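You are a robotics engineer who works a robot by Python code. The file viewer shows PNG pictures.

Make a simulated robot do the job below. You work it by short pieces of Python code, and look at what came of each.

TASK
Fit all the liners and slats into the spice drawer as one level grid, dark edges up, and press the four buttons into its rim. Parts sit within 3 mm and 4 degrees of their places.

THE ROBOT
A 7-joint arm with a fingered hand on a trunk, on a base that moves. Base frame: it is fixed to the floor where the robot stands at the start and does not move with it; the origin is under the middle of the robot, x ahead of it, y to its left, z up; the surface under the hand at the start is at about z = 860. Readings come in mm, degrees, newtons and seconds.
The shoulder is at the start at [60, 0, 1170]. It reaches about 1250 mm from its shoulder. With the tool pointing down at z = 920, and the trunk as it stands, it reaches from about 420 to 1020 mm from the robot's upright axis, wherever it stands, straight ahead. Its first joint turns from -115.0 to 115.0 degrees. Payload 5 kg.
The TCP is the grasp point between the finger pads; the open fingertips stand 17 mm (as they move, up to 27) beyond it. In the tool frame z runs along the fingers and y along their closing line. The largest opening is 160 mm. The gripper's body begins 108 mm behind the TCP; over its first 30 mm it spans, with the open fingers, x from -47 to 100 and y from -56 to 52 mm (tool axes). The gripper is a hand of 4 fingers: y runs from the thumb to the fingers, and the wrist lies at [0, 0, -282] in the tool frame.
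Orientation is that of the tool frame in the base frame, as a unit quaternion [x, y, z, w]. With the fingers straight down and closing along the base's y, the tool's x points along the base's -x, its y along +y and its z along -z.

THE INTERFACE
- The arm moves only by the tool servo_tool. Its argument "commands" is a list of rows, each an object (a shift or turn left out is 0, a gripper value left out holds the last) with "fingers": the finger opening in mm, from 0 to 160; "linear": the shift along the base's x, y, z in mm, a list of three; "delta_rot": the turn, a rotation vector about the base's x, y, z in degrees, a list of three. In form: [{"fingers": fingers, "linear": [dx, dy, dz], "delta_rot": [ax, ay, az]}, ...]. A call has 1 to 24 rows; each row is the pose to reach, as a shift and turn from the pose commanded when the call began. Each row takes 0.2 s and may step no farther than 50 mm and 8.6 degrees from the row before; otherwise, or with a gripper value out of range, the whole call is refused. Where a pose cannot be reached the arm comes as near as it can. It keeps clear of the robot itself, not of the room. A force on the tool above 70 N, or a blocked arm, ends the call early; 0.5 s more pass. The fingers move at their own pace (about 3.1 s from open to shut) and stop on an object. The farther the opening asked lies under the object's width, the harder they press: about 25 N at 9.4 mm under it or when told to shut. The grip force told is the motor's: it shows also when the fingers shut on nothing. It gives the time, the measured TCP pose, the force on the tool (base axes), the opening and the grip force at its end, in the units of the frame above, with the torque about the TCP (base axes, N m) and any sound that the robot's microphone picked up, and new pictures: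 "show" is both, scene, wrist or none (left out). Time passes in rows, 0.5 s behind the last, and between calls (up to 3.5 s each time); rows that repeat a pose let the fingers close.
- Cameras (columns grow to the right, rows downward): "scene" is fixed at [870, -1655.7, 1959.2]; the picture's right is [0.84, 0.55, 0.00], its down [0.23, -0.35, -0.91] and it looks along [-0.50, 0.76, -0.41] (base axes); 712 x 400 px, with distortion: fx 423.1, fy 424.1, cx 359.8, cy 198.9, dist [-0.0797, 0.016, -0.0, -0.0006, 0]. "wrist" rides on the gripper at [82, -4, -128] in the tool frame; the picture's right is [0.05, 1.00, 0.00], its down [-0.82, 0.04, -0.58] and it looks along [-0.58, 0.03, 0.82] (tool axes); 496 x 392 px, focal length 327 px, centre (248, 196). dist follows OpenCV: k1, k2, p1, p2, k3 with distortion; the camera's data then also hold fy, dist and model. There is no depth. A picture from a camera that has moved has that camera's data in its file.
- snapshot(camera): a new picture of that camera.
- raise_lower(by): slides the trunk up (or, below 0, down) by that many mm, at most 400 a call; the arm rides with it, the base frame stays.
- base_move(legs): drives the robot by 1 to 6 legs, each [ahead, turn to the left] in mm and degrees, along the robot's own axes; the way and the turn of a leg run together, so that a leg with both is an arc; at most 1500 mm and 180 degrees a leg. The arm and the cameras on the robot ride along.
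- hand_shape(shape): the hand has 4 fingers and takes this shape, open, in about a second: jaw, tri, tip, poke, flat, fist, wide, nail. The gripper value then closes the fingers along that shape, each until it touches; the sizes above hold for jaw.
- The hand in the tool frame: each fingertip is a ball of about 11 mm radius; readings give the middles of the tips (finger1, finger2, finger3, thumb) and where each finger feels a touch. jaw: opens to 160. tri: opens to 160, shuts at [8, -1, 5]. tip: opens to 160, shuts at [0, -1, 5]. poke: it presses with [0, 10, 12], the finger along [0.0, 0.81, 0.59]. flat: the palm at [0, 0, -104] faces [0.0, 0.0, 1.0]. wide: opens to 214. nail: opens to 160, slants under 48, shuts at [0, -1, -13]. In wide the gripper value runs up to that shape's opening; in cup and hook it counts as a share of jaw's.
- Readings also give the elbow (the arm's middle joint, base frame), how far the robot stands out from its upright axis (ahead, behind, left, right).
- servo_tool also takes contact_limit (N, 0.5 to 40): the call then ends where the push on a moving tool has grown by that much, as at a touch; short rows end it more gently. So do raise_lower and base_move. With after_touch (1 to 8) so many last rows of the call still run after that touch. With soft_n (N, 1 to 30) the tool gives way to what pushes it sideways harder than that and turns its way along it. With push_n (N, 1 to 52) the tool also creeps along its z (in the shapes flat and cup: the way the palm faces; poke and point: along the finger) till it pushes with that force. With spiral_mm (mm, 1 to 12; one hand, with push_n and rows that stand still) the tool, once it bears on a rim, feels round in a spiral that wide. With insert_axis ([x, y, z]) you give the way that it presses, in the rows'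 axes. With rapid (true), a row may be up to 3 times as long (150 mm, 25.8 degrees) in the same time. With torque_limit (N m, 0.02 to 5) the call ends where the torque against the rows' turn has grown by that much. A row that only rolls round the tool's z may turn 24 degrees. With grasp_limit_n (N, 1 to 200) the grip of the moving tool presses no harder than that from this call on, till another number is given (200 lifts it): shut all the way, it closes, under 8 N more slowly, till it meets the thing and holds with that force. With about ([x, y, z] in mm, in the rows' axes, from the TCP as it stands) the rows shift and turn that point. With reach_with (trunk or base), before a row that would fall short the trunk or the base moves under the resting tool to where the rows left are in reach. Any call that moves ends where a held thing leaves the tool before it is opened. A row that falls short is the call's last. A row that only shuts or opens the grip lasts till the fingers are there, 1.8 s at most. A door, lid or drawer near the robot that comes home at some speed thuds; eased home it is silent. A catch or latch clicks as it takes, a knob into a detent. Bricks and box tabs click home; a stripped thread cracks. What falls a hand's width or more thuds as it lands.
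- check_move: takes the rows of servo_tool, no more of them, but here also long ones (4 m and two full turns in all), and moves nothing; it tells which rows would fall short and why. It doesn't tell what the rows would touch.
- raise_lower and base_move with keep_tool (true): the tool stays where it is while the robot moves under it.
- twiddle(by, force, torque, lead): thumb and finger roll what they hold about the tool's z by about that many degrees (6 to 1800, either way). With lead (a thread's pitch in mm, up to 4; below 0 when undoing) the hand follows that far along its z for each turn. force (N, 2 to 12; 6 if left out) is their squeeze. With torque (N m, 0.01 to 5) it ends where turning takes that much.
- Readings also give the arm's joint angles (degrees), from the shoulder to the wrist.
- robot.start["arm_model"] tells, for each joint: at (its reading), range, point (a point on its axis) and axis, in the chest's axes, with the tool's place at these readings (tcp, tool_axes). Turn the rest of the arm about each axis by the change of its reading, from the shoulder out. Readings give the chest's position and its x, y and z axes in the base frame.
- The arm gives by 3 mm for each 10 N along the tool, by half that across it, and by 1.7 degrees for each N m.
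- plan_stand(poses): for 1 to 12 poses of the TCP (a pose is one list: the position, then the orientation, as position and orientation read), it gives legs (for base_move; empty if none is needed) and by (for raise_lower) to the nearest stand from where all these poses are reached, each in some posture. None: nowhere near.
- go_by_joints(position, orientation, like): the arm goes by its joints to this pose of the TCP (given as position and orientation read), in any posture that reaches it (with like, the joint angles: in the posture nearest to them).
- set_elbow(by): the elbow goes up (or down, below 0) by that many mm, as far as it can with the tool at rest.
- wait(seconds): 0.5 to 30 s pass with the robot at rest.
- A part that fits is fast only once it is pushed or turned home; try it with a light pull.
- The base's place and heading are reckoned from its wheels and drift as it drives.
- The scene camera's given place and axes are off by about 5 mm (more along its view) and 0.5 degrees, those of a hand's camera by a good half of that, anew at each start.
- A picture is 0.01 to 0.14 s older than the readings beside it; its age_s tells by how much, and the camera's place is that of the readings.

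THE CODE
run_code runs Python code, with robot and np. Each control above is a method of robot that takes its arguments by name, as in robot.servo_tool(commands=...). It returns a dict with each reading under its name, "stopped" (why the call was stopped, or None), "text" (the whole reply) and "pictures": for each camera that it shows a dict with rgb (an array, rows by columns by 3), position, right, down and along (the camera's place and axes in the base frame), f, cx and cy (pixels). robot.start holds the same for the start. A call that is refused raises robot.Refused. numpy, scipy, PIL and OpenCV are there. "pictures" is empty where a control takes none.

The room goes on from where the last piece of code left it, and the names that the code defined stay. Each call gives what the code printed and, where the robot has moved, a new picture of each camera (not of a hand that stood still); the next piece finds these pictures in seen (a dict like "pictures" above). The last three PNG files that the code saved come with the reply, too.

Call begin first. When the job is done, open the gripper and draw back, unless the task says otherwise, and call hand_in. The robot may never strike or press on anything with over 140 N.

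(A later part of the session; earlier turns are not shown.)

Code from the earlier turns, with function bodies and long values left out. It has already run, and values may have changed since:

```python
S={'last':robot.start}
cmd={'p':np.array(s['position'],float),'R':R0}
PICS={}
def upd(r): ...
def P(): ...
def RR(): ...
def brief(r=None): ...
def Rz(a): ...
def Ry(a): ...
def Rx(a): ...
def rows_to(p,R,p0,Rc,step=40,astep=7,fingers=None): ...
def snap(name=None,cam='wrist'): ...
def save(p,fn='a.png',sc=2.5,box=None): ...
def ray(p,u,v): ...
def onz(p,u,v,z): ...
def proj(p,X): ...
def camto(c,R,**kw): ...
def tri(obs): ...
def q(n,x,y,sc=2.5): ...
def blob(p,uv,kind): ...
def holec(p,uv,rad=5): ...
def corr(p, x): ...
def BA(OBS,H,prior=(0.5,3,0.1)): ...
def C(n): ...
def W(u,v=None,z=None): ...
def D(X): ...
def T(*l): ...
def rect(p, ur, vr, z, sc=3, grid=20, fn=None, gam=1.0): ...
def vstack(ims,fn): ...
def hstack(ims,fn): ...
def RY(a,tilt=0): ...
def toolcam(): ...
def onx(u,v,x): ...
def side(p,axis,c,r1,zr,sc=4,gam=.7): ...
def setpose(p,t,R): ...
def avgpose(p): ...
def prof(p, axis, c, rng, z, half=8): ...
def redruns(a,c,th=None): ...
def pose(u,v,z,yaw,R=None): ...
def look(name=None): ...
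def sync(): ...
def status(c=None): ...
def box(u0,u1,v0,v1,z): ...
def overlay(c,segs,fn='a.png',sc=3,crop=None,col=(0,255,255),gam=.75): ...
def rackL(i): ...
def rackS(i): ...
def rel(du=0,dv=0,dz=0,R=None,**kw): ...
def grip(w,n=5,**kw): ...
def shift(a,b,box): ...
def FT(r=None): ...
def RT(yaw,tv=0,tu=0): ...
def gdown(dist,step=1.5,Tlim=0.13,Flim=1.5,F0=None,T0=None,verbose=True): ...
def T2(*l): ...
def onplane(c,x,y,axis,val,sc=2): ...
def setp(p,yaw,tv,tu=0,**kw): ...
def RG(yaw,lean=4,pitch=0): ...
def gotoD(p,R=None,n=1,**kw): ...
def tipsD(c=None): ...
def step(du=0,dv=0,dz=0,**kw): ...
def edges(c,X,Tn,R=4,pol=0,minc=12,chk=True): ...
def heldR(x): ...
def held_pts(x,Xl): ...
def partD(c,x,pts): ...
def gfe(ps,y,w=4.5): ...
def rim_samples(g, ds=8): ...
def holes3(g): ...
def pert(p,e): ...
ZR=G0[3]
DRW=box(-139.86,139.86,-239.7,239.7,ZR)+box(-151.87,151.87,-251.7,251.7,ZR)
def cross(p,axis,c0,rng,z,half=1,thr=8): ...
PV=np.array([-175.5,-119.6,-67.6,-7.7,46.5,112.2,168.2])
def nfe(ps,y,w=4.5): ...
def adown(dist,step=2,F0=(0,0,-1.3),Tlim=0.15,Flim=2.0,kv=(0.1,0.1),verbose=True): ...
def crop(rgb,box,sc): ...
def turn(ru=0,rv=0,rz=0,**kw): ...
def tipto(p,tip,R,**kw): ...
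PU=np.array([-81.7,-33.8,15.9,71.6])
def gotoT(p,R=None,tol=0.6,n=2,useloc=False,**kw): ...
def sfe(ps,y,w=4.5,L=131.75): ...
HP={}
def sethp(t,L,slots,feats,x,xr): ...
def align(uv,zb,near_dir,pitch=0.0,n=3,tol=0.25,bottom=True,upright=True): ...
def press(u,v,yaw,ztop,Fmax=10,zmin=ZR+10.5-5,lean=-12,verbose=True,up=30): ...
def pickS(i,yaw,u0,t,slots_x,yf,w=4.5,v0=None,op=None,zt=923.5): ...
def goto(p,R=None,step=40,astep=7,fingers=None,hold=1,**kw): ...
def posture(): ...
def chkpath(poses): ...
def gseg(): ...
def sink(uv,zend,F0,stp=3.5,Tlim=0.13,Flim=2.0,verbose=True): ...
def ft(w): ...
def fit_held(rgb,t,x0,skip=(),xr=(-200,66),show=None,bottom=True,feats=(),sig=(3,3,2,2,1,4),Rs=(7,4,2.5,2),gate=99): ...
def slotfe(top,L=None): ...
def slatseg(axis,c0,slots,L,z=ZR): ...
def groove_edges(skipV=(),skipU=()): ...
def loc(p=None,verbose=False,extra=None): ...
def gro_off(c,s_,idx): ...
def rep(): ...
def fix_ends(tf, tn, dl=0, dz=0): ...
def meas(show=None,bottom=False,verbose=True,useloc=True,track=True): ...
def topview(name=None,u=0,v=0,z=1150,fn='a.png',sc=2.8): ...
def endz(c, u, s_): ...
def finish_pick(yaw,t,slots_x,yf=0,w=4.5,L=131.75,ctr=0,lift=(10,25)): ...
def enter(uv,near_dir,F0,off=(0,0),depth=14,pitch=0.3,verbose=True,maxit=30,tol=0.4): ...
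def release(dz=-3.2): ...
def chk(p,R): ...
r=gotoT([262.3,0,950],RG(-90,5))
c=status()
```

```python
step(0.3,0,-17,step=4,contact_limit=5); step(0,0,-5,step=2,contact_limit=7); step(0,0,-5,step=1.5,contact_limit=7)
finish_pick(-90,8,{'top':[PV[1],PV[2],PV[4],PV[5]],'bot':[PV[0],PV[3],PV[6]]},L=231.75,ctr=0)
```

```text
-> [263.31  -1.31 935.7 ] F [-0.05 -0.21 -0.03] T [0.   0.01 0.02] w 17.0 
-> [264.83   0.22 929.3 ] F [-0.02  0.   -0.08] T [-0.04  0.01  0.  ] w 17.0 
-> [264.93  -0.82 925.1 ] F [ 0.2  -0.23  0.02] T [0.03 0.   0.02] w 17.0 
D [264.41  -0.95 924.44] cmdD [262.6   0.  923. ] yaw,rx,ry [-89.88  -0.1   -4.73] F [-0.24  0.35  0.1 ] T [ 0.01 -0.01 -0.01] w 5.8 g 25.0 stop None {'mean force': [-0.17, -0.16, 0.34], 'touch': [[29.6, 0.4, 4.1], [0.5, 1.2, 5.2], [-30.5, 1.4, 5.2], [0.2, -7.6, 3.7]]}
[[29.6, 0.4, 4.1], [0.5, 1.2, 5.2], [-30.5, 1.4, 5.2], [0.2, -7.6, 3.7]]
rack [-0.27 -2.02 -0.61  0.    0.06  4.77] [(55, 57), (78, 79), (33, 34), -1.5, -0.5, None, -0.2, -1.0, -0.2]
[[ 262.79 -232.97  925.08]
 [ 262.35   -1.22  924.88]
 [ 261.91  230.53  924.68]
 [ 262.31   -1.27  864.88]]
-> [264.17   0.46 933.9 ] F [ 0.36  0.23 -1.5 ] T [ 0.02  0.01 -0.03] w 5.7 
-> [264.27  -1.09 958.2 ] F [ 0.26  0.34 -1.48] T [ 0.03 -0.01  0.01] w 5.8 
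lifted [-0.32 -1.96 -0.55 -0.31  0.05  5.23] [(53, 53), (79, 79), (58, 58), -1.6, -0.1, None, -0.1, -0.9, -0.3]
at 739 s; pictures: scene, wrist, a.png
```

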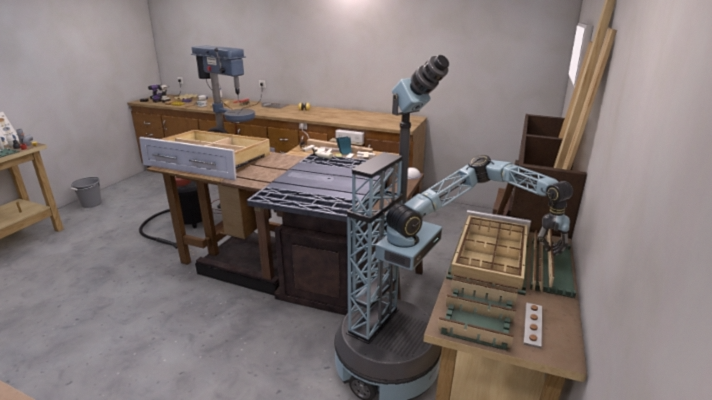

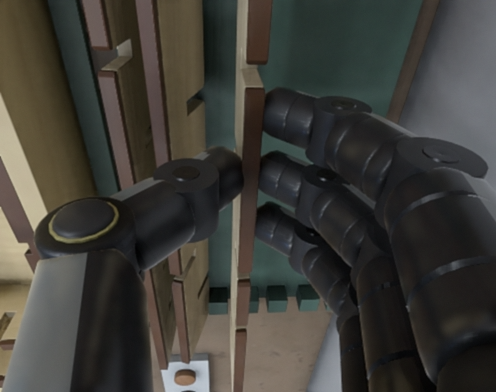

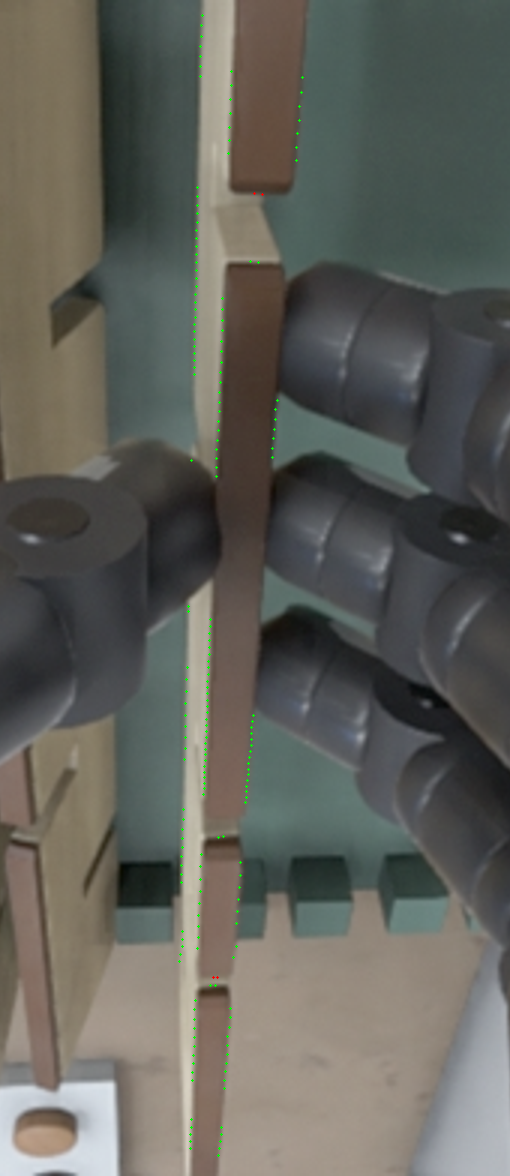

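```python
def refit(show=None):
    c=look(); x,info=fit_held(c['rgb'],HP['t'],HP['x'],skip=HP['slots'],xr=HP['xr'],feats=HP['feats'],sig=(1,2,1,2,1.5,3),Rs=(6,3,2),gate=6,show=show); print('refit',x,info,S['last']['grip_width']); return x
step(0,0,25,step=8); refit(); upd(robot.wait(seconds=4)); x=refit(); print(S['last'].get('touch'))
```

```text
-> [264.54  -0.74 981.1 ] F [-0.08 -0.15 -1.01] T [ 0.   -0.03 -0.02] w 5.8 
refit [-0.58 -1.94 -0.13 -0.31 -0.07  5.28] [(56, 56), (79, 79), (57, 57), -1.6, -0.2, None, -0.0, -0.5, -0.6] 5.8
refit [-0.6  -2.03 -0.37 -0.66 -0.02  5.1 ] [(55, 55), (79, 79), (58, 58), -1.5, -0.2, -0.7, -0.9, -0.3, -0.8] 5.8
[[29.4, 0.3, 5.7], [0.2, 1.2, 5.0], [-29.2, 0.1, 5.3], [0.6, -7.3, 4.0]]
at 744 s; pictures: scene, wrist
```

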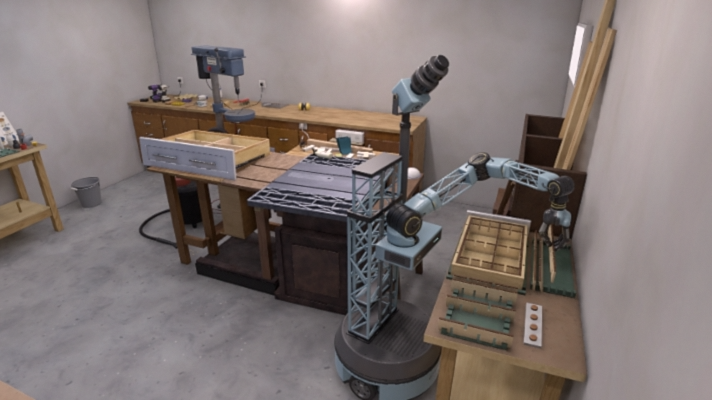

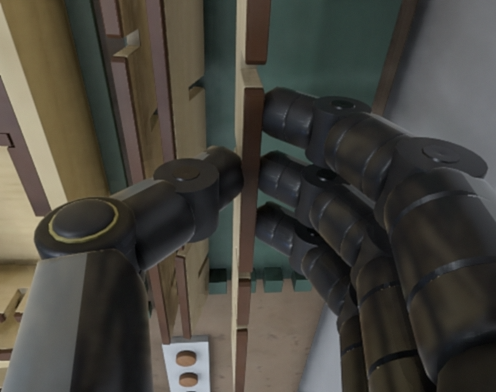

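```python
goto(W(262.6,0,1012),step=12); goto(W(100,0,1012),step=15); goto(W(-81.7,0,1012),RG(-90,5),step=10,hold=3); posture()
x=refit(); HP['x0']=x.copy(); HP['x']=x.copy()
EXTRA=groove_edges(skipV=(0,3,6),skipU=(0,2))
B=align((PU[0]+0.5,0),938,(0,1)); B=meas(bottom=True,show='a.png'); F0,_=FT(robot.wait(seconds=0.5)); print(F0); posture()
c=PICS['a_before']
for v in (PV[0],PV[3]):
    print(v,cross(c,'u',v,(-100,-20),ZR))
print(cross(c,'u',-229.3,(-100,-20),ZR))
```

```text
[-97.6, 65.7, -125.7, 135.8, 51.6, 91.8, -59.1] [38.4, 446.7, 1233.6] [240.0, -20.0] chest 1002.8
refit [-0.74 -2.11  0.03 -1.15  0.25  5.2 ] [(54, 57), (79, 79), (56, 58), -1.3, -0.2, None, -0.0, -0.4, -0.4] 5.8
 err far [ 4.66 -1.64 15.94] near [-5.78 -1.76 15.6 ] roll 5.2 lean [0.7 0.1]
 err far [0.1  1.59 0.2 ] near [-0.7   1.59  1.41] roll 5.13 lean [-0.1 -0.2]
 err far [-0.42 -0.2  -0.61] near [-1.03 -0.2   0.67] roll 5.14 lean [-0.2 -0.2]
 err far [ 0.42 -0.08  1.18] near [-0.32 -0.1  -2.28] roll 5.14 lean [-0.4  0.4]
x [-0.74 -2.09  0.05 -1.25  0.11  5.14] [(52, 54), (78, 79), (55, 57), -1.8, -0.4, None, 0.2, -0.3, -0.5] 
 far [ -80.77 -231.86  939.2 ] mid [-81.12  -0.11 937.44] near [-81.48 231.63 935.68] top [-81.5    0.34 997.43]
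[ 0.32  0.11 -1.35]
[-97.8, 67.2, -125.1, 137.6, 53.5, 90.9, -58.6] [33.6, 450.4, 1216.3] [240.0, -20.0] chest 1000.1
-175.5 [-88.8 -86.6 -84.4 -82.1 -78.1 -75.8 -41.6 -39.4 -30.6 -28.1]
-7.7 [-88.9 -87.  -78.2 -76.  -41.4 -39.5 -30.9 -28.1]
[-86.6 -77.6 -38.9 -30. ]
at 756 s; pictures: scene, wrist, a.png
```

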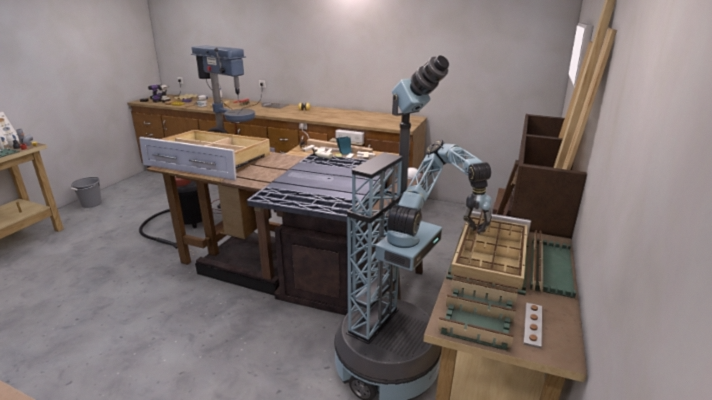

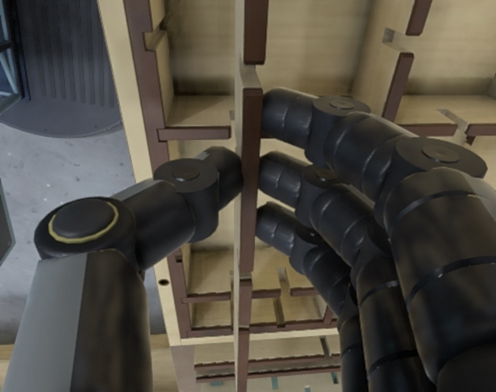

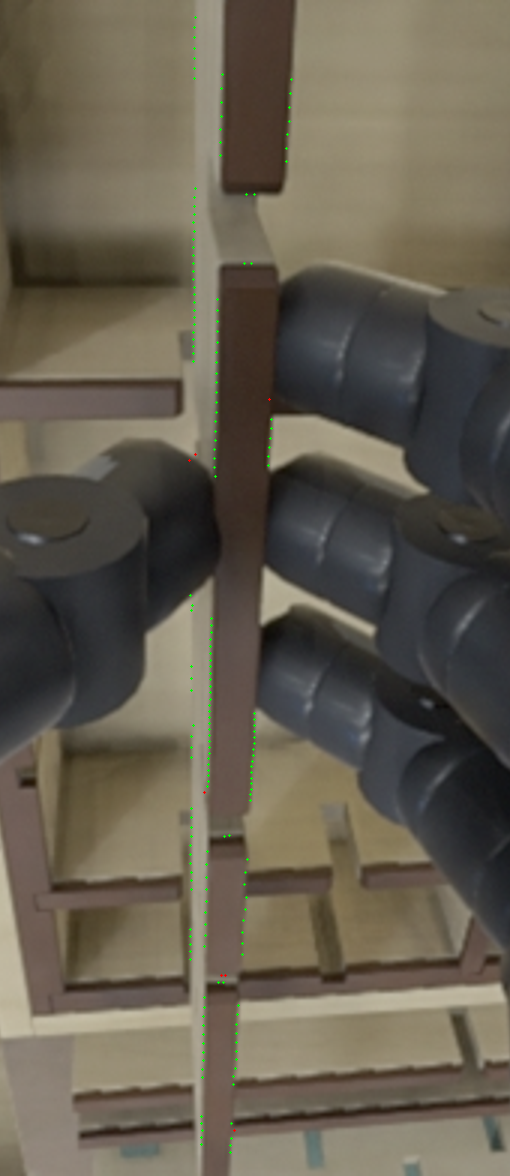

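```python
F0=(0,0,-1.35)
ok=enter((-82.2,0),(0,1),F0,tol=0.5); print(ok); B=meas(bottom=True)
```

```text
ef 1.4 en 0.7 el 0.1 zf 939.2 zn 935.7 dz 1.8 dF [-0.49  0.1  -0.44] Tp 0.03
 ef -0.7 en 2.8 el -0.6 zf 935.0 zn 935.4 dz 0.0 dF [-0.25 -0.23 -0.06] Tp -0.01
 ef 0.3 en -0.8 el 0.1 zf 935.2 zn 935.0 dz 0.0 dF [0.27 0.15 0.59] Tp -0.01
 ef 1.0 en 0.2 el -0.2 zf 936.3 zn 936.0 dz 2.2 dF [-0.48 -0.54  0.21] Tp -0.01
 ef -0.5 en -1.6 el -0.1 zf 933.9 zn 933.4 dz 0.0 dF [ 0.13 -0.38 -0.04] Tp -0.03
 ef 0.3 en -0.6 el 2.5 zf 933.0 zn 933.0 dz 0.0 dF [ 0.2   0.33 -0.09] Tp 0.02
 ef 1.0 en 0.2 el 0.1 zf 933.3 zn 932.5 dz 0.0 dF [ 0.29 -0.01  0.55] Tp 0.01
 ef -1.8 en 1.3 el 0.1 zf 932.6 zn 932.3 dz 1.4 dF [ 0.02 -0.14 -0.27] Tp -0.00
 ef 0.2 en -0.7 el 0.5 zf 930.6 zn 930.8 dz 0.0 dF [ 0.19 -0.22 -0.21] Tp -0.00
 ef 0.2 en -0.7 el 0.6 zf 930.7 zn 930.9 dz 0.0 dF [-0.12  0.01  0.83] Tp -0.00
 ef 0.3 en -0.6 el 0.3 zf 930.0 zn 930.3 dz 0.0 dF [-0.35 -0.07  0.3 ] Tp 0.03
 ef -1.5 en 1.5 el 0.2 zf 929.6 zn 929.7 dz 1.4 dF [-0.06 -0.14 -0.59] Tp -0.03
 ef 0.6 en -0.1 el -0.7 zf 929.5 zn 929.1 dz 0.0 dF [-0.03 -0.23  0.02] Tp -0.04
 ef 0.6 en -0.1 el -0.7 zf 929.5 zn 929.3 dz 0.0 dF [-0.36  0.47  0.28] Tp -0.01
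 ef 0.6 en -0.1 el -0.7 zf 929.5 zn 929.3 dz 0.0 dF [ 0.18 -0.1  -0.18] Tp -0.01
 ef 0.1 en -0.7 el 0.2 zf 929.8 zn 929.9 dz 1.4 dF [0.13 0.15 0.31] Tp 0.04
 ef -1.1 en 1.1 el -0.1 zf 928.9 zn 928.4 dz 0.0 dF [-0.52  0.46  0.5 ] Tp 0.01
 ef -1.0 en 0.7 el -0.1 zf 928.9 zn 928.0 dz 0.0 dF [0.21 0.05 0.2 ] Tp 0.01
 ef 0.7 en -0.7 el -0.9 zf 928.6 zn 927.5 dz 0.0 dF [-0.04 -0.17 -0.06] Tp 0.03
 ef 0.2 en -1.3 el 0.3 zf 929.3 zn 928.6 dz 1.4 dF [ 0.02 -0.24 -0.22] Tp -0.00
 ef 0.7 en -1.4 el 1.5 zf 926.9 zn 925.5 dz 0.0 dF [0.33 0.22 0.23] Tp -0.01
 ef 0.2 en 1.8 el -0.4 zf 928.1 zn 927.5 dz 0.0 dF [0.02 0.15 0.35] Tp -0.02
 ef -0.5 en 1.0 el 0.1 zf 927.5 zn 926.8 dz 0.0 dF [0.13 0.32 0.16] Tp 0.03
 ef -0.5 en 0.9 el 0.1 zf 927.5 zn 926.8 dz 1.4 dF [-0.08 -0.36 -0.04] Tp -0.05
 ef 0.0 en 0.6 el -0.2 zf 924.2 zn 925.9 dz 1.4 dF [-0.24 -0.29 -0.14] Tp 0.00
 ef 0.1 en -0.2 el -0.2 zf 923.3 zn 923.0 dz 1.4 dF [-0.32  0.09 -0.08] Tp -0.04
 ef -0.4 en -0.0 el -0.9 zf 922.4 zn 921.8 dz 1.4 dF [0.29 0.41 0.16] Tp 0.01
 ef 0.2 en -0.3 el -1.0 zf 922.1 zn 920.8 dz 1.4 dF [-0.27  0.13  0.2 ] Tp -0.01
 ef 0.4 en -0.6 el -0.5 zf 920.6 zn 919.4 dz 1.4 dF [0.44 0.13 0.34] Tp 0.01
 ef -0.3 en -0.2 el 0.2 zf 919.5 zn 918.6 dz 1.4 dF [ 0.03 -0.04 -0.13] Tp 0.00
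False
x [-0.75 -2.13  0.04 -1.15  0.    4.89] [(48, 53), (79, 79), (56, 58), -1.2, -0.9, None, 0.1, -0.3, -0.5] 
 far [ -82.47 -232.01  918.1 ] mid [-82.43  -0.26 917.29] near [-82.4  231.49 916.48] top [-82.71  -0.05 977.29]
at 777 s; pictures: scene, wrist
```

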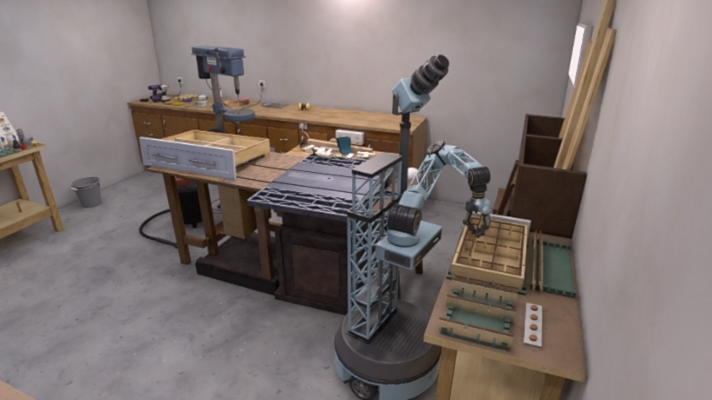

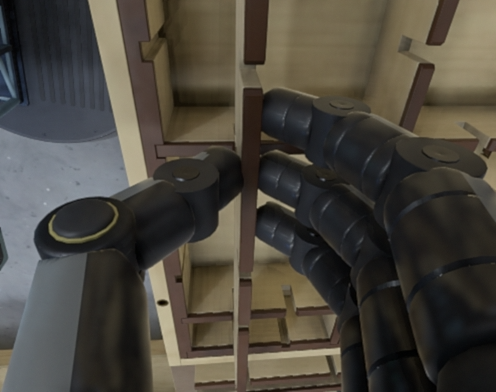

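```python
ok=sink((-82.3,0),893,F0,stp=3); print(ok); B=meas(); print(tipsD(HP['c'])); posture()
```

```text
was [-82.42  -0.34 917.26] dz ends 2.1 dF [0.17 0.16 0.31] T [ 0.01 -0.04 -0.05]
 was [-82.07  -1.13 914.65] dz ends 2.0 dF [-0.16 -1.09  0.23] T [ 0.01 -0.02 -0.03]
 was [-81.21  -0.08 911.52] dz ends 0.2 dF [ 0.64 -1.37  0.1 ] T [ 0.07 -0.   -0.05]
 was [-82.     0.21 909.11] dz ends -3.0 dF [ 0.12 -2.31  0.98] T [ 0.13 -0.01 -0.03]
 was [-81.6    1.24 906.69] dz ends -9.7 dF [1.12 0.07 0.13] T [ 0.03 -0.04 -0.04]
 was [-82.45   0.02 903.01] dz ends -1.1 dF [ 0.   -1.26  0.5 ] T [ 0.03 -0.03 -0.01]
 was [-82.07   0.13 899.9 ] dz ends -1.1 dF [-0.24 -2.1   4.02] T [-0.1 -0.   0. ]
False
x [-0.81 -2.25 -0.   -1.21  0.21  4.89] [(50, 56), (78, 78), (0, 0), -1.7, -0.3, None, 0.2, -0.4, -0.5] 
 far [ -81.55 -232.14  898.11] mid [-81.95  -0.39 897.97] near [-82.34 231.36 897.83] top [-82.31  -0.36 957.97]
[[-70.4   30.71 953.45]
 [-70.23   0.7  953.04]
 [-70.78 -30.49 953.58]
 [-96.47   0.91 953.35]]
[-97.4, 68.4, -120.5, 141.0, 57.7, 87.8, -60.0] [39.4, 456.0, 1209.7] [240.0, -40.0] chest 1003.0
at 782 s; pictures: scene, wrist
```

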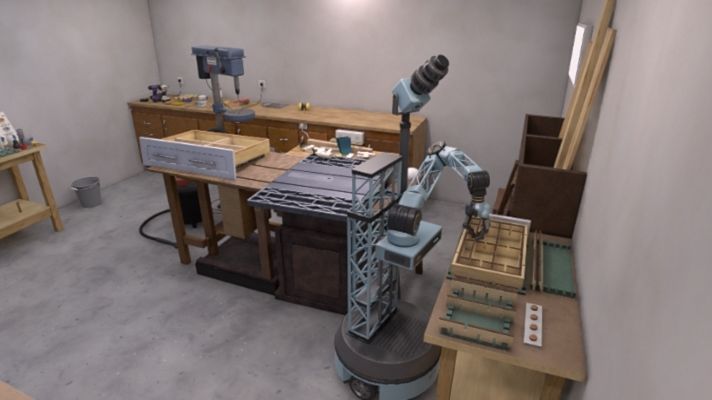

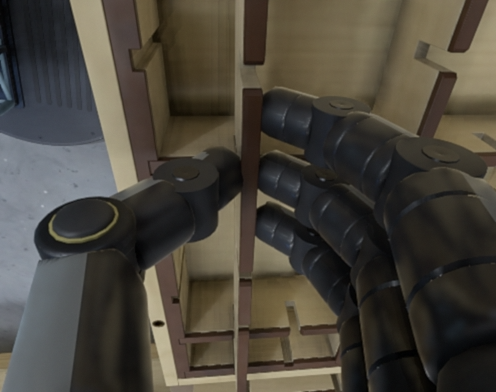

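```python
step(0,-0.6,0,hold=3); B=meas(); step(0,0,0,hold=3)
```

```text
-> [-80.51  -1.21 956.7 ] F [ 0.74 -1.47 -0.62] T [ 0.02 -0.02 -0.02] w 5.6 
x [-0.77 -2.3   0.14 -1.16  0.45  4.89] [(49, 57), (78, 78), (0, 0), -1.6, -0.0, None, -0.5, -0.7, -0.3] 
 far [ -82.72 -232.72  894.68] mid [-82.53  -0.97 896.02] near [-82.35 230.78 897.35] top [-82.92  -1.32 956.01]
-> [-80.51  -1.21 956.7 ] F [ 0.81 -1.12 -0.63] T [ 0.05 -0.03 -0.03] w 5.6
at 784 s; pictures: scene, wrist
```

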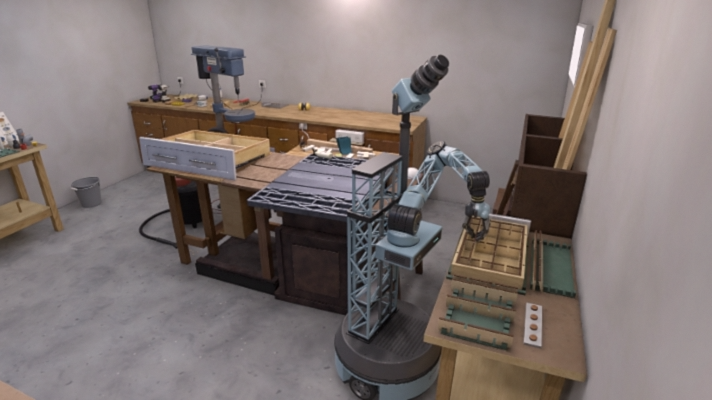

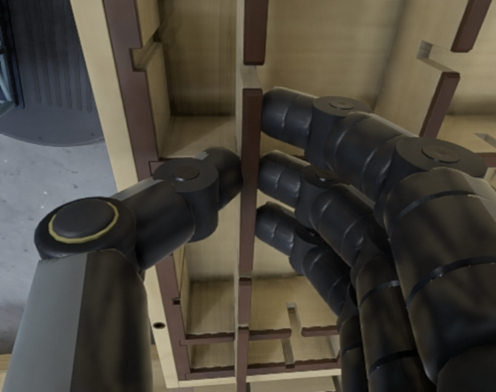

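```python
step(0,-0.5,0); ok=sink((-82.3,-1.3),890.5,F0,stp=2.5,Flim=2.5); print(ok); B=meas(); print(tipsD(HP['c']))
```

```text
-> [-80.41  -1.23 954.7 ] F [ 0.01  0.15 -1.62] T [-0.02  0.05 -0.03] w 5.6 
 was [-82.13  -1.23 895.92] dz ends -1.7 dF [-0.22 -0.06  0.23] T [-0.    0.03 -0.03]
 was [-82.04  -0.74 893.59] dz ends -1.2 dF [0.67 0.1  2.28] T [ 0.    0.02 -0.03]
 was [-82.59  -0.74 891.81] dz ends -3.7 dF [-0.07  0.18  7.46] T [-0.03  0.1  -0.04]
False
x [-0.71 -2.27  0.09 -1.18  0.53  4.89] [(49, 54), (79, 79), (0, 0), -1.6, -0.1, None, -0.1, -0.3, -0.5] 
 far [ -82.62 -232.63  890.32] mid [-82.66  -0.88 891.38] near [-82.7  230.87 892.44] top [-82.92  -1.15 951.38]
[[-70.99  29.8  946.91]
 [-70.85  -0.21 946.52]
 [-71.09 -30.31 946.99]
 [-97.09   0.03 946.87]]
at 786 s; pictures: scene, wrist
```

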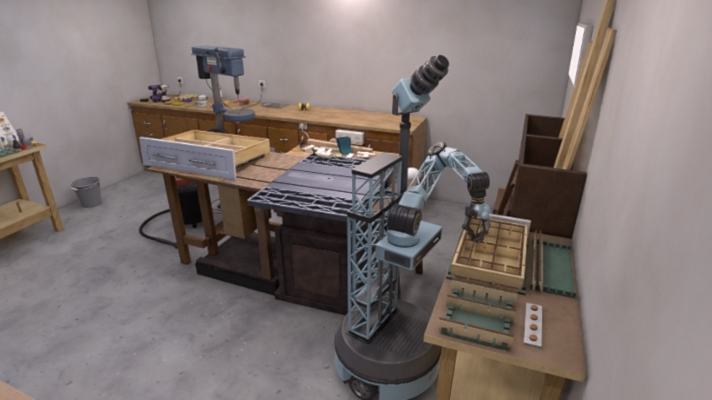

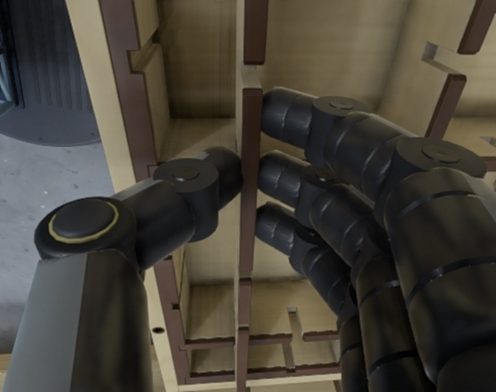

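```python
print(S['last'].get('touch')); step(0,0,2); print(S['last'].get('touch')); r=grip(18,4); print(FT(r)); step(0,0,40,step=15)
r=goto(W(-50,0,1050),RG(-90,5),fingers=110,hold=5); c=loc()
segs=DRW+slatseg('v',-82.3,[PV[1],PV[2],PV[4],PV[5]],231.75)
overlay(c,segs,fn='a.png',crop=(100,0,330,330),sc=4)
for v in (-200,-150,-90,-30,20,60):
    print(v,cross(c,'u',v,(-95,-70),ZR))
```

```text
[[30.2, 0.0, 5.8], [-0.2, 1.0, 4.9], [-30.7, 0.8, 5.6], [-1.2, -10.2, 7.1]]
-> [-81.62  -1.19 951.3 ] F [2.09 0.62 0.92] T [-0.01  0.02  0.  ] w 5.6 
[[30.2, 0.0, 4.3], [-0.2, 1.3, 5.3], [-31.3, 0.9, 5.4], [0.4, -7.5, 5.2]]
(array([1.47, 0.05, 2.49]), array([-0.02,  0.06, -0.01]))
-> [-81.59   0.54 993.6 ] F [-0.44 -0.43  0.37] T [0. 0. 0.] w 19.0 
-200 [-76.6 -73.7]
-150 [-79.2 -76.6 -72.7]
-90 [-86.4 -79.8 -78.2 -76.5]
-30 [-86.6 -80.  -78.3 -76.4 -71. ]
20 [-86.5 -78.4 -76.  -72.9]
60 [-86.5 -78.6 -76.1 -73.4 -71.7]
at 792 s; pictures: scene, wrist, a.png
```

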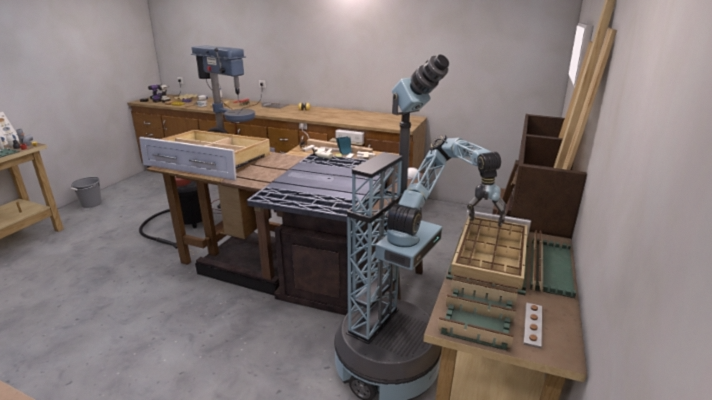

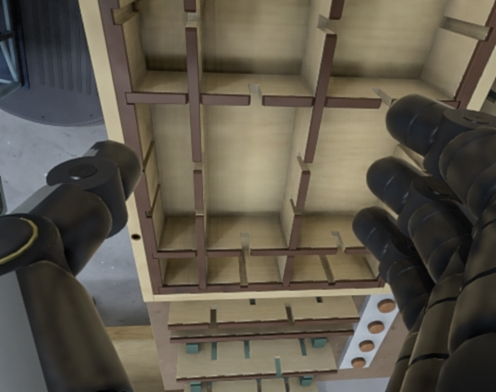

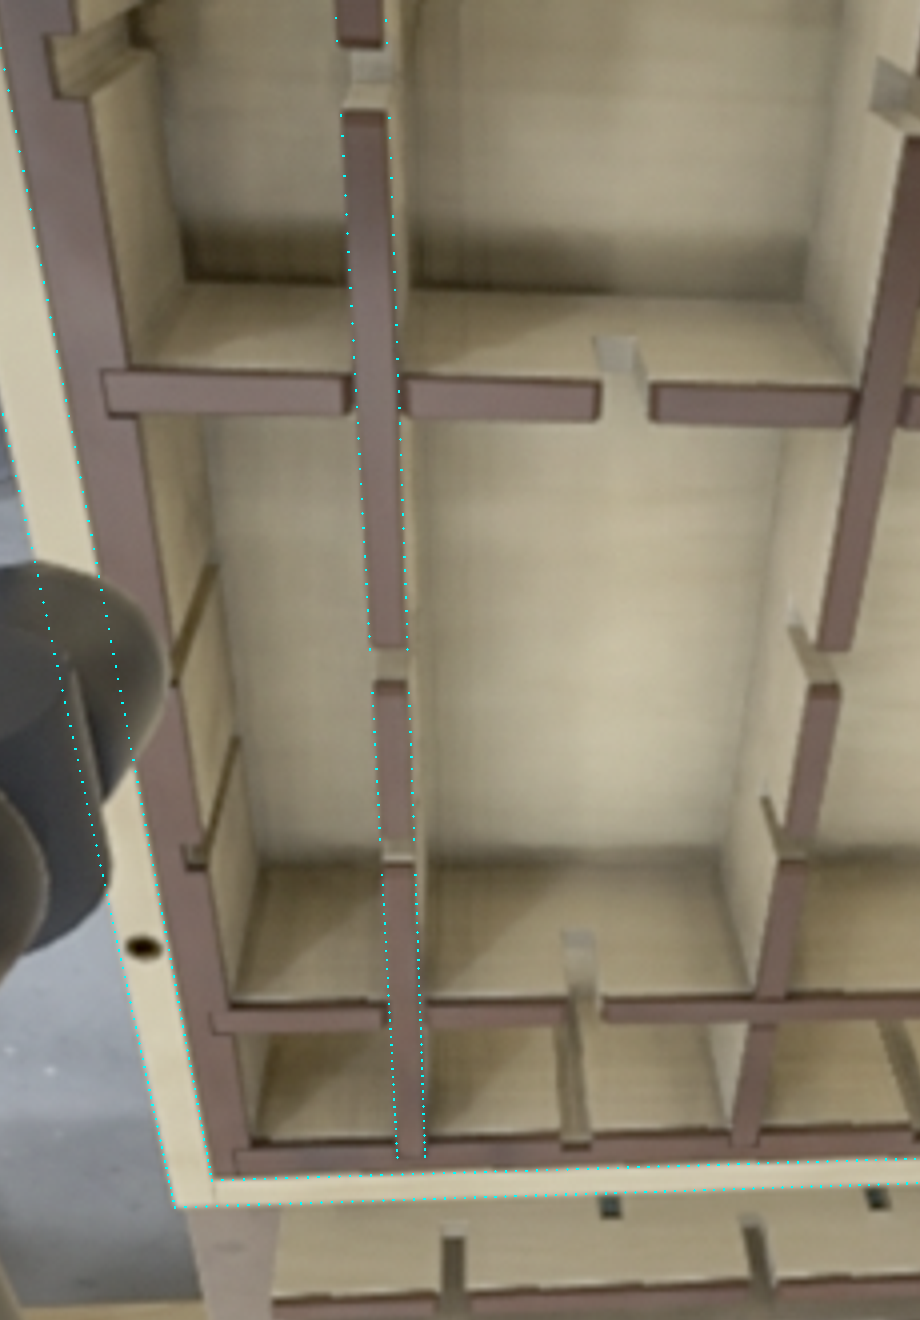

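```python
r=goto(W(-45,195,1060),RG(-90,5),fingers=110,hold=3,step=25); c=loc(); posture()
overlay(c,segs+slatseg('u',PV[6]-0.6,[PU[0],PU[1],PU[3]],131.75),fn='a.png',crop=(100,0,360,250),sc=4)
goto(W(30,0,1100),RG(-90,5),step=25)
r=upd(robot.raise_lower(by=232)); sync(); posture()
```

```text
[-101.0, 80.8, -128.9, 119.3, 63.1, 114.0, -39.1] [0.4, 486.9, 1111.6] [210.0, 0.0] chest 1003.2
[-87.8, 59.1, -120.6, 115.9, 52.0, 96.7, -51.3] [113.2, 412.3, 1502.2] None chest 1231.9
at 800 s; pictures: scene, wrist, a.png
```

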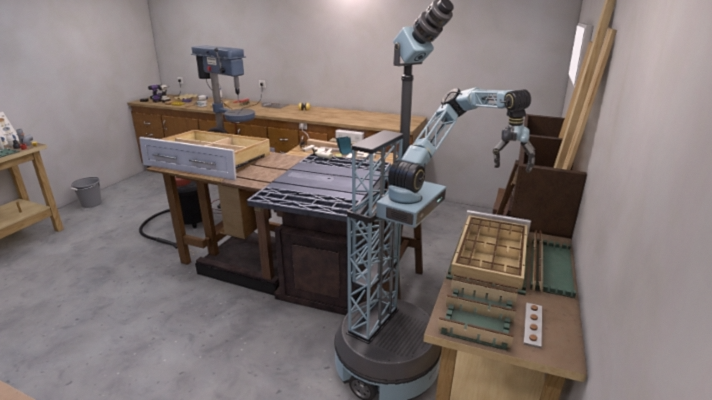

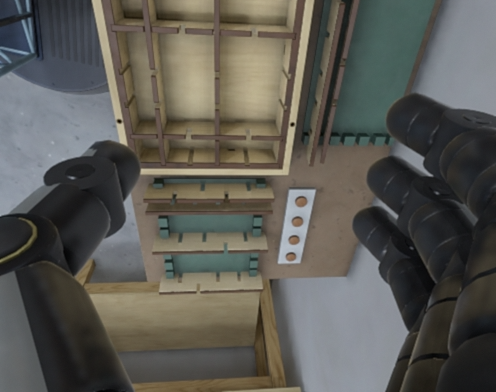

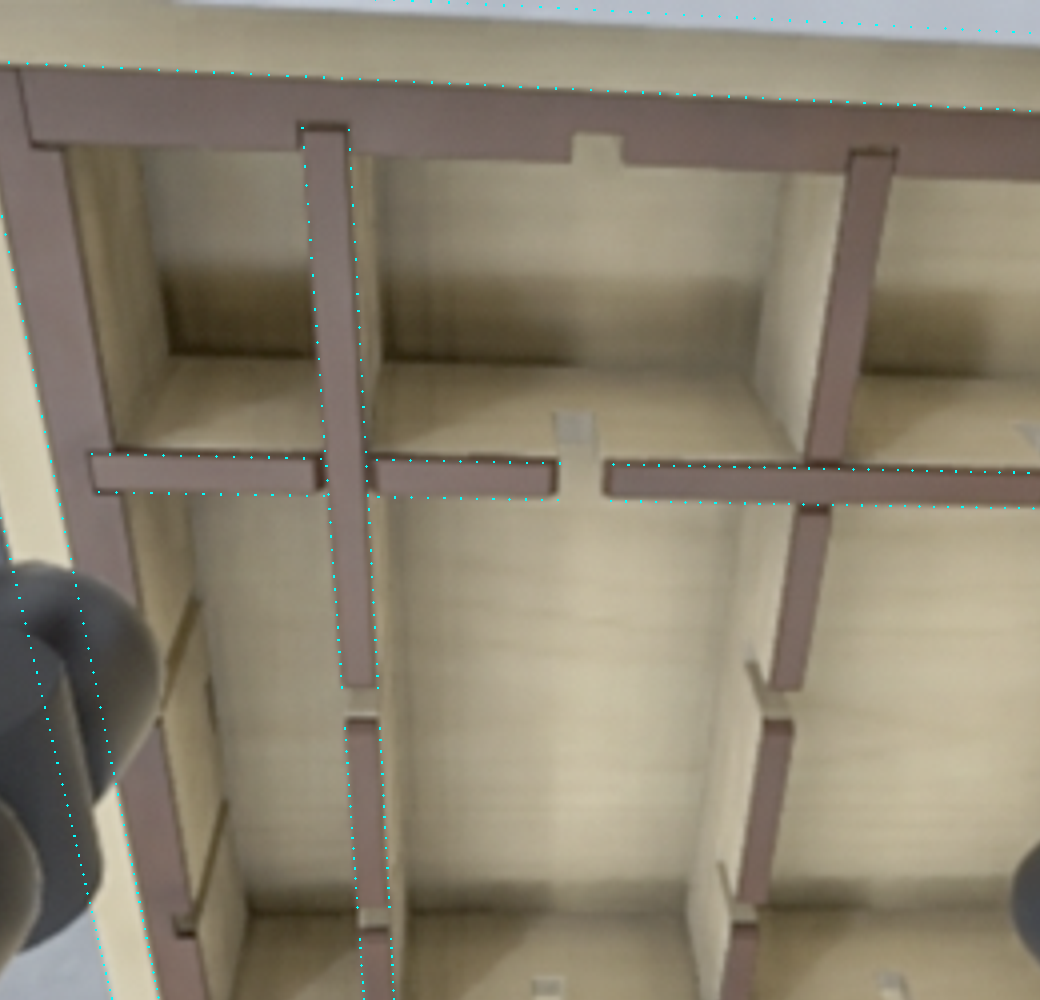

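```python
def home(yaw=-30):
    R=RG(yaw,0); r=upd(robot.go_by_joints(position=W(30,0,1130).tolist(),orientation=R.as_quat().tolist(),like=[-15,15,0,120,0,50,-50-(yaw+30)])); cmd['p']=W(30,0,1130); cmd['R']=R; r=goto(cmd['p'],R); posture()
home(-90)
goto(W(20,-200,1080),RG(-140,4),fingers=90); r=goto(W(10,-322,1045),RG(-180,4),fingers=90,hold=3); posture()
EXTRA=groove_edges(skipV=(0,3,6),skipU=(0,2))
c=loc(verbose=True)
for u in (-100,-45,10,60):
    print(u,cross(c,'v',u,(-365,-305),926))
rect(c,(-150,100),(-400,-240),926,sc=3.5,fn='a.png',gam=.75)
```

```text
[-18.8, 8.7, 0.6, 128.7, 0.0, 42.6, 8.1] [173.4, 36.8, 1718.6] [170.0, -190.0] chest 1234.7
[-3.2, 21.5, -23.6, 126.9, 9.7, 31.7, 51.7] [280.8, -5.9, 1684.4] [170.0, -290.0] chest 1234.7
loc [0.12 0.71 0.04] [ 0.01 -0.    0.  ] 79 0
-100 [-355.2 -347.8 -346.2 -323.6 -321.9 -314.8]
-45 [-354.1 -347.6 -343.5 -340.  -322.3 -317.  -315.4 -313.5 -310.2 -305.8]
10 [-353.9 -347.7 -346.1 -343.3 -339.9 -322.5 -316.8 -315.3 -313.6 -305.7]
60 [-354.3 -346.6 -343.3 -339.9 -322.8 -315.4 -313.7 -310.3 -305.8]
at 811 s; pictures: scene, wrist, a.png
```

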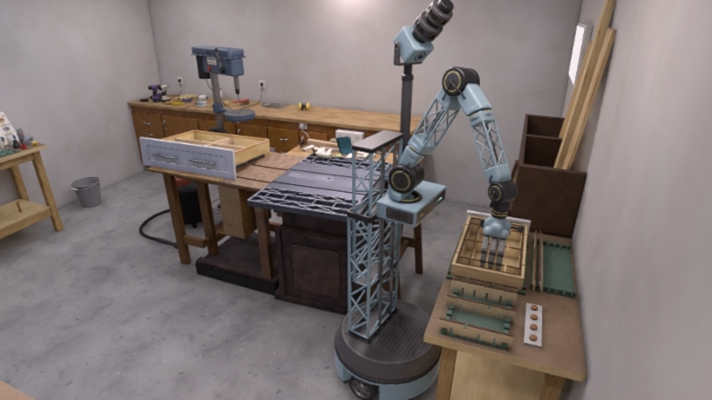

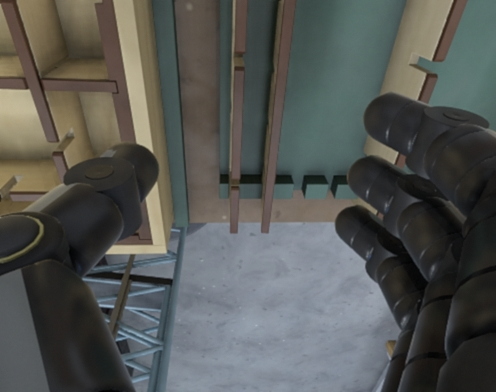

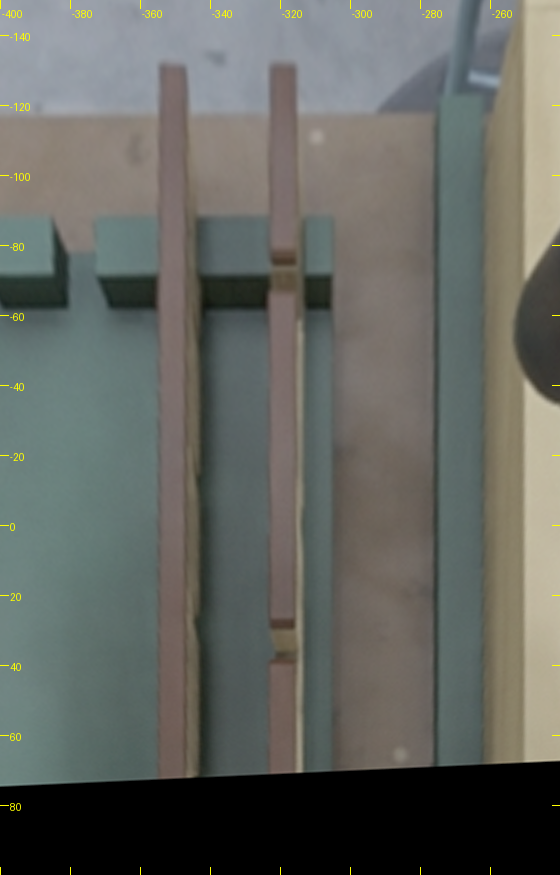

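```python
pickS(8,-180,-3.5,8,{'top':[-PU[3],-PU[1]],'bot':[-PU[2],-PU[0]]},0,op=13,v0=-317.5,zt=924)
```

```text
D [  -3.2  -317.63  951.16] cmdD [  -3.5 -317.5  952. ] yaw,rx,ry [-179.84   -3.92    0.02] F [-0.35  0.27  1.  ] T [ 0.    0.02 -0.02] w 12.7 g 0.0 stop None {}
[2.4, 30.4, -17.3, 130.1, 15.9, 19.5, 46.3] [347.0, -25.0, 1643.9]
-> [  -1.98 -318.37  933.7 ] F [-0.04 -0.16 -0.29] T [-0.    0.03 -0.01] w 12.7 
-> [  -2.18 -315.78  928.  ] F [-0.03 -0.17  0.02] T [-0.    0.03  0.01] w 12.7 
-> [  -2.28 -316.78  923.7 ] F [0.02 0.29 1.07] T [-0.03 -0.03  0.04] w 12.6 
D [  -4.02 -317.41  925.  ] cmdD [  -3.5 -317.5  924. ] yaw,rx,ry [-179.96   -4.05   -0.03] F [-0.16 -0.27  0.4 ] T [-0.1   0.01 -0.01] w 3.9 g 25.0 stop None {'mean force': [0.0, -0.41, 0.61], 'touch': [[30.5, 3.5, 6.0], [-0.1, 4.1, 6.8], [-30.4, 4.0, 6.1], [0.8, -3.2, 4.5]]}
[[30.5, 3.5, 6.0], [-0.1, 4.1, 6.8], [-30.4, 4.0, 6.1], [0.8, -3.2, 4.5]]
rack [ 3.04  1.29 -0.99  0.1  -0.01  2.55] [(18, 20), (67, 67), (42, 46), -1.6, None, -0.3, -0.4, -1.3]
[[-132.73 -318.5   926.05]
 [  -0.98 -318.62  926.08]
 [ 130.77 -318.75  926.12]
 [  -0.97 -320.19  866.1 ]]
-> [  -3.67 -316.1   932.5 ] F [-0.23 -0.22 -0.82] T [-0.04  0.02 -0.04] w 3.9 
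-> [  -2.22 -317.    960.4 ] F [-0.42 -0.05 -0.71] T [ 0.    0.02 -0.02] w 3.9 
lifted [ 3.    1.38 -0.96 -0.09 -0.48  3.81] [(37, 38), (67, 67), (49, 49), -0.2, None, -1.1, -0.4, -1.2]
at 824 s; pictures: scene, wrist, a.png
```

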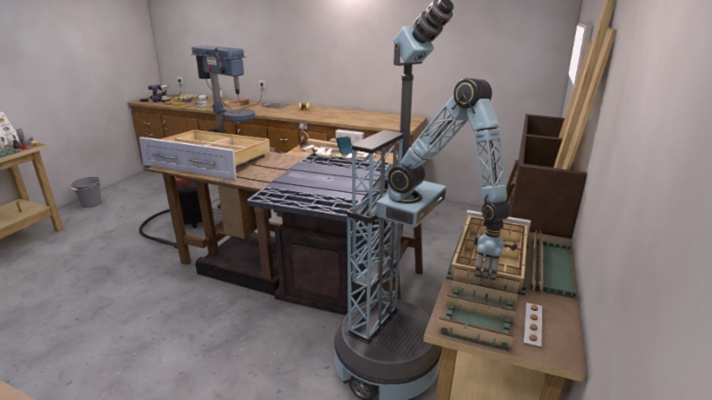

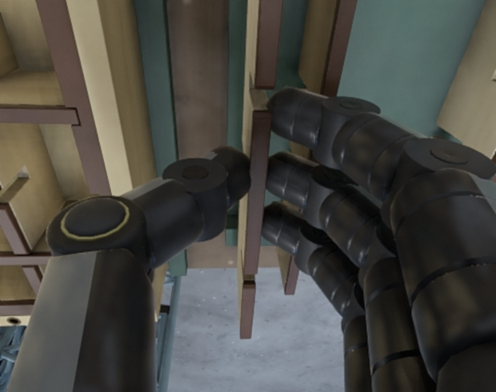

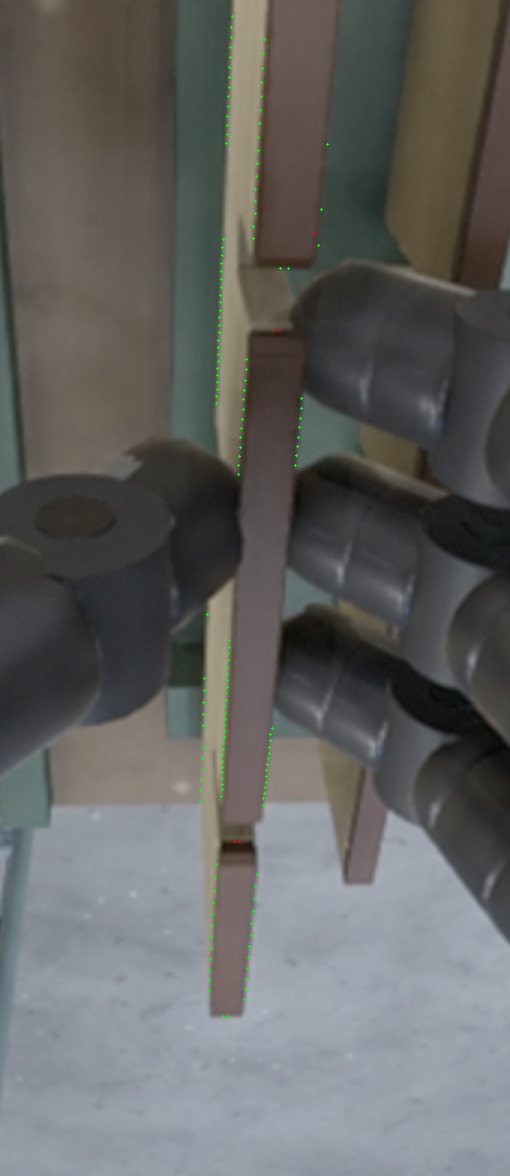

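```python
rel(0,0,70); goto(W(20,-67,1035)); goto(W(20,-67,1035),RG(-90,4),astep=6); goto(W(10,-67,1035),RG(0,4),astep=6); goto(W(3,PV[2],1005),RG(0,4),hold=3); posture()
x=refit(); HP['x0']=x.copy(); HP['x']=x.copy()
EXTRA=groove_edges(skipV=(0,2,3,6),skipU=(0,2))
B=align((-0.5,PV[2]),936.5,(-1,0)); B=meas(bottom=True,show='a.png'); F0,_=FT(robot.wait(seconds=0.5)); print(F0)
```

```text
[15.7, 21.5, 26.8, 136.8, -13.6, 24.4, -79.2] [274.9, -38.6, 1685.3] [330.0, -140.0] chest 1233.0
refit [ 2.92  1.19 -0.65 -0.07 -0.79  3.44] [(48, 54), (67, 67), (33, 33), -0.1, -0.4, -0.8, -0.3, -1.0] 4.2
 err far [ 4.17  1.56 11.18] near [4.21 2.47 7.08] roll 3.44 lean [-0.9 -0.5]
 err far [-0.11  0.3   0.46] near [-0.1  -1.15  0.58] roll 3.41 lean [ 0.  -0.2]
 err far [-0.98  1.38  0.46] near [-0.98  1.54  0.72] roll 3.22 lean [ 0.1 -0.3]
 err far [-0.69 -0.35 -0.69] near [-0.69  0.41 -0.21] roll 3.22 lean [ 0.1 -0.3]
x [ 2.95  1.1  -0.6  -0.1  -0.73  3.21] [(48, 51), (67, 67), (24, 32), -0.0, -0.5, -0.6, -0.2, -1.1] 
 far [130.57 -67.94 935.83] mid [ -1.18 -67.56 936.05] near [-132.93  -67.17  936.27] top [ -1.08 -67.92 996.05]
[-0.18 -0.08 -0.85]
at 838 s; pictures: scene, wrist, a.png
```

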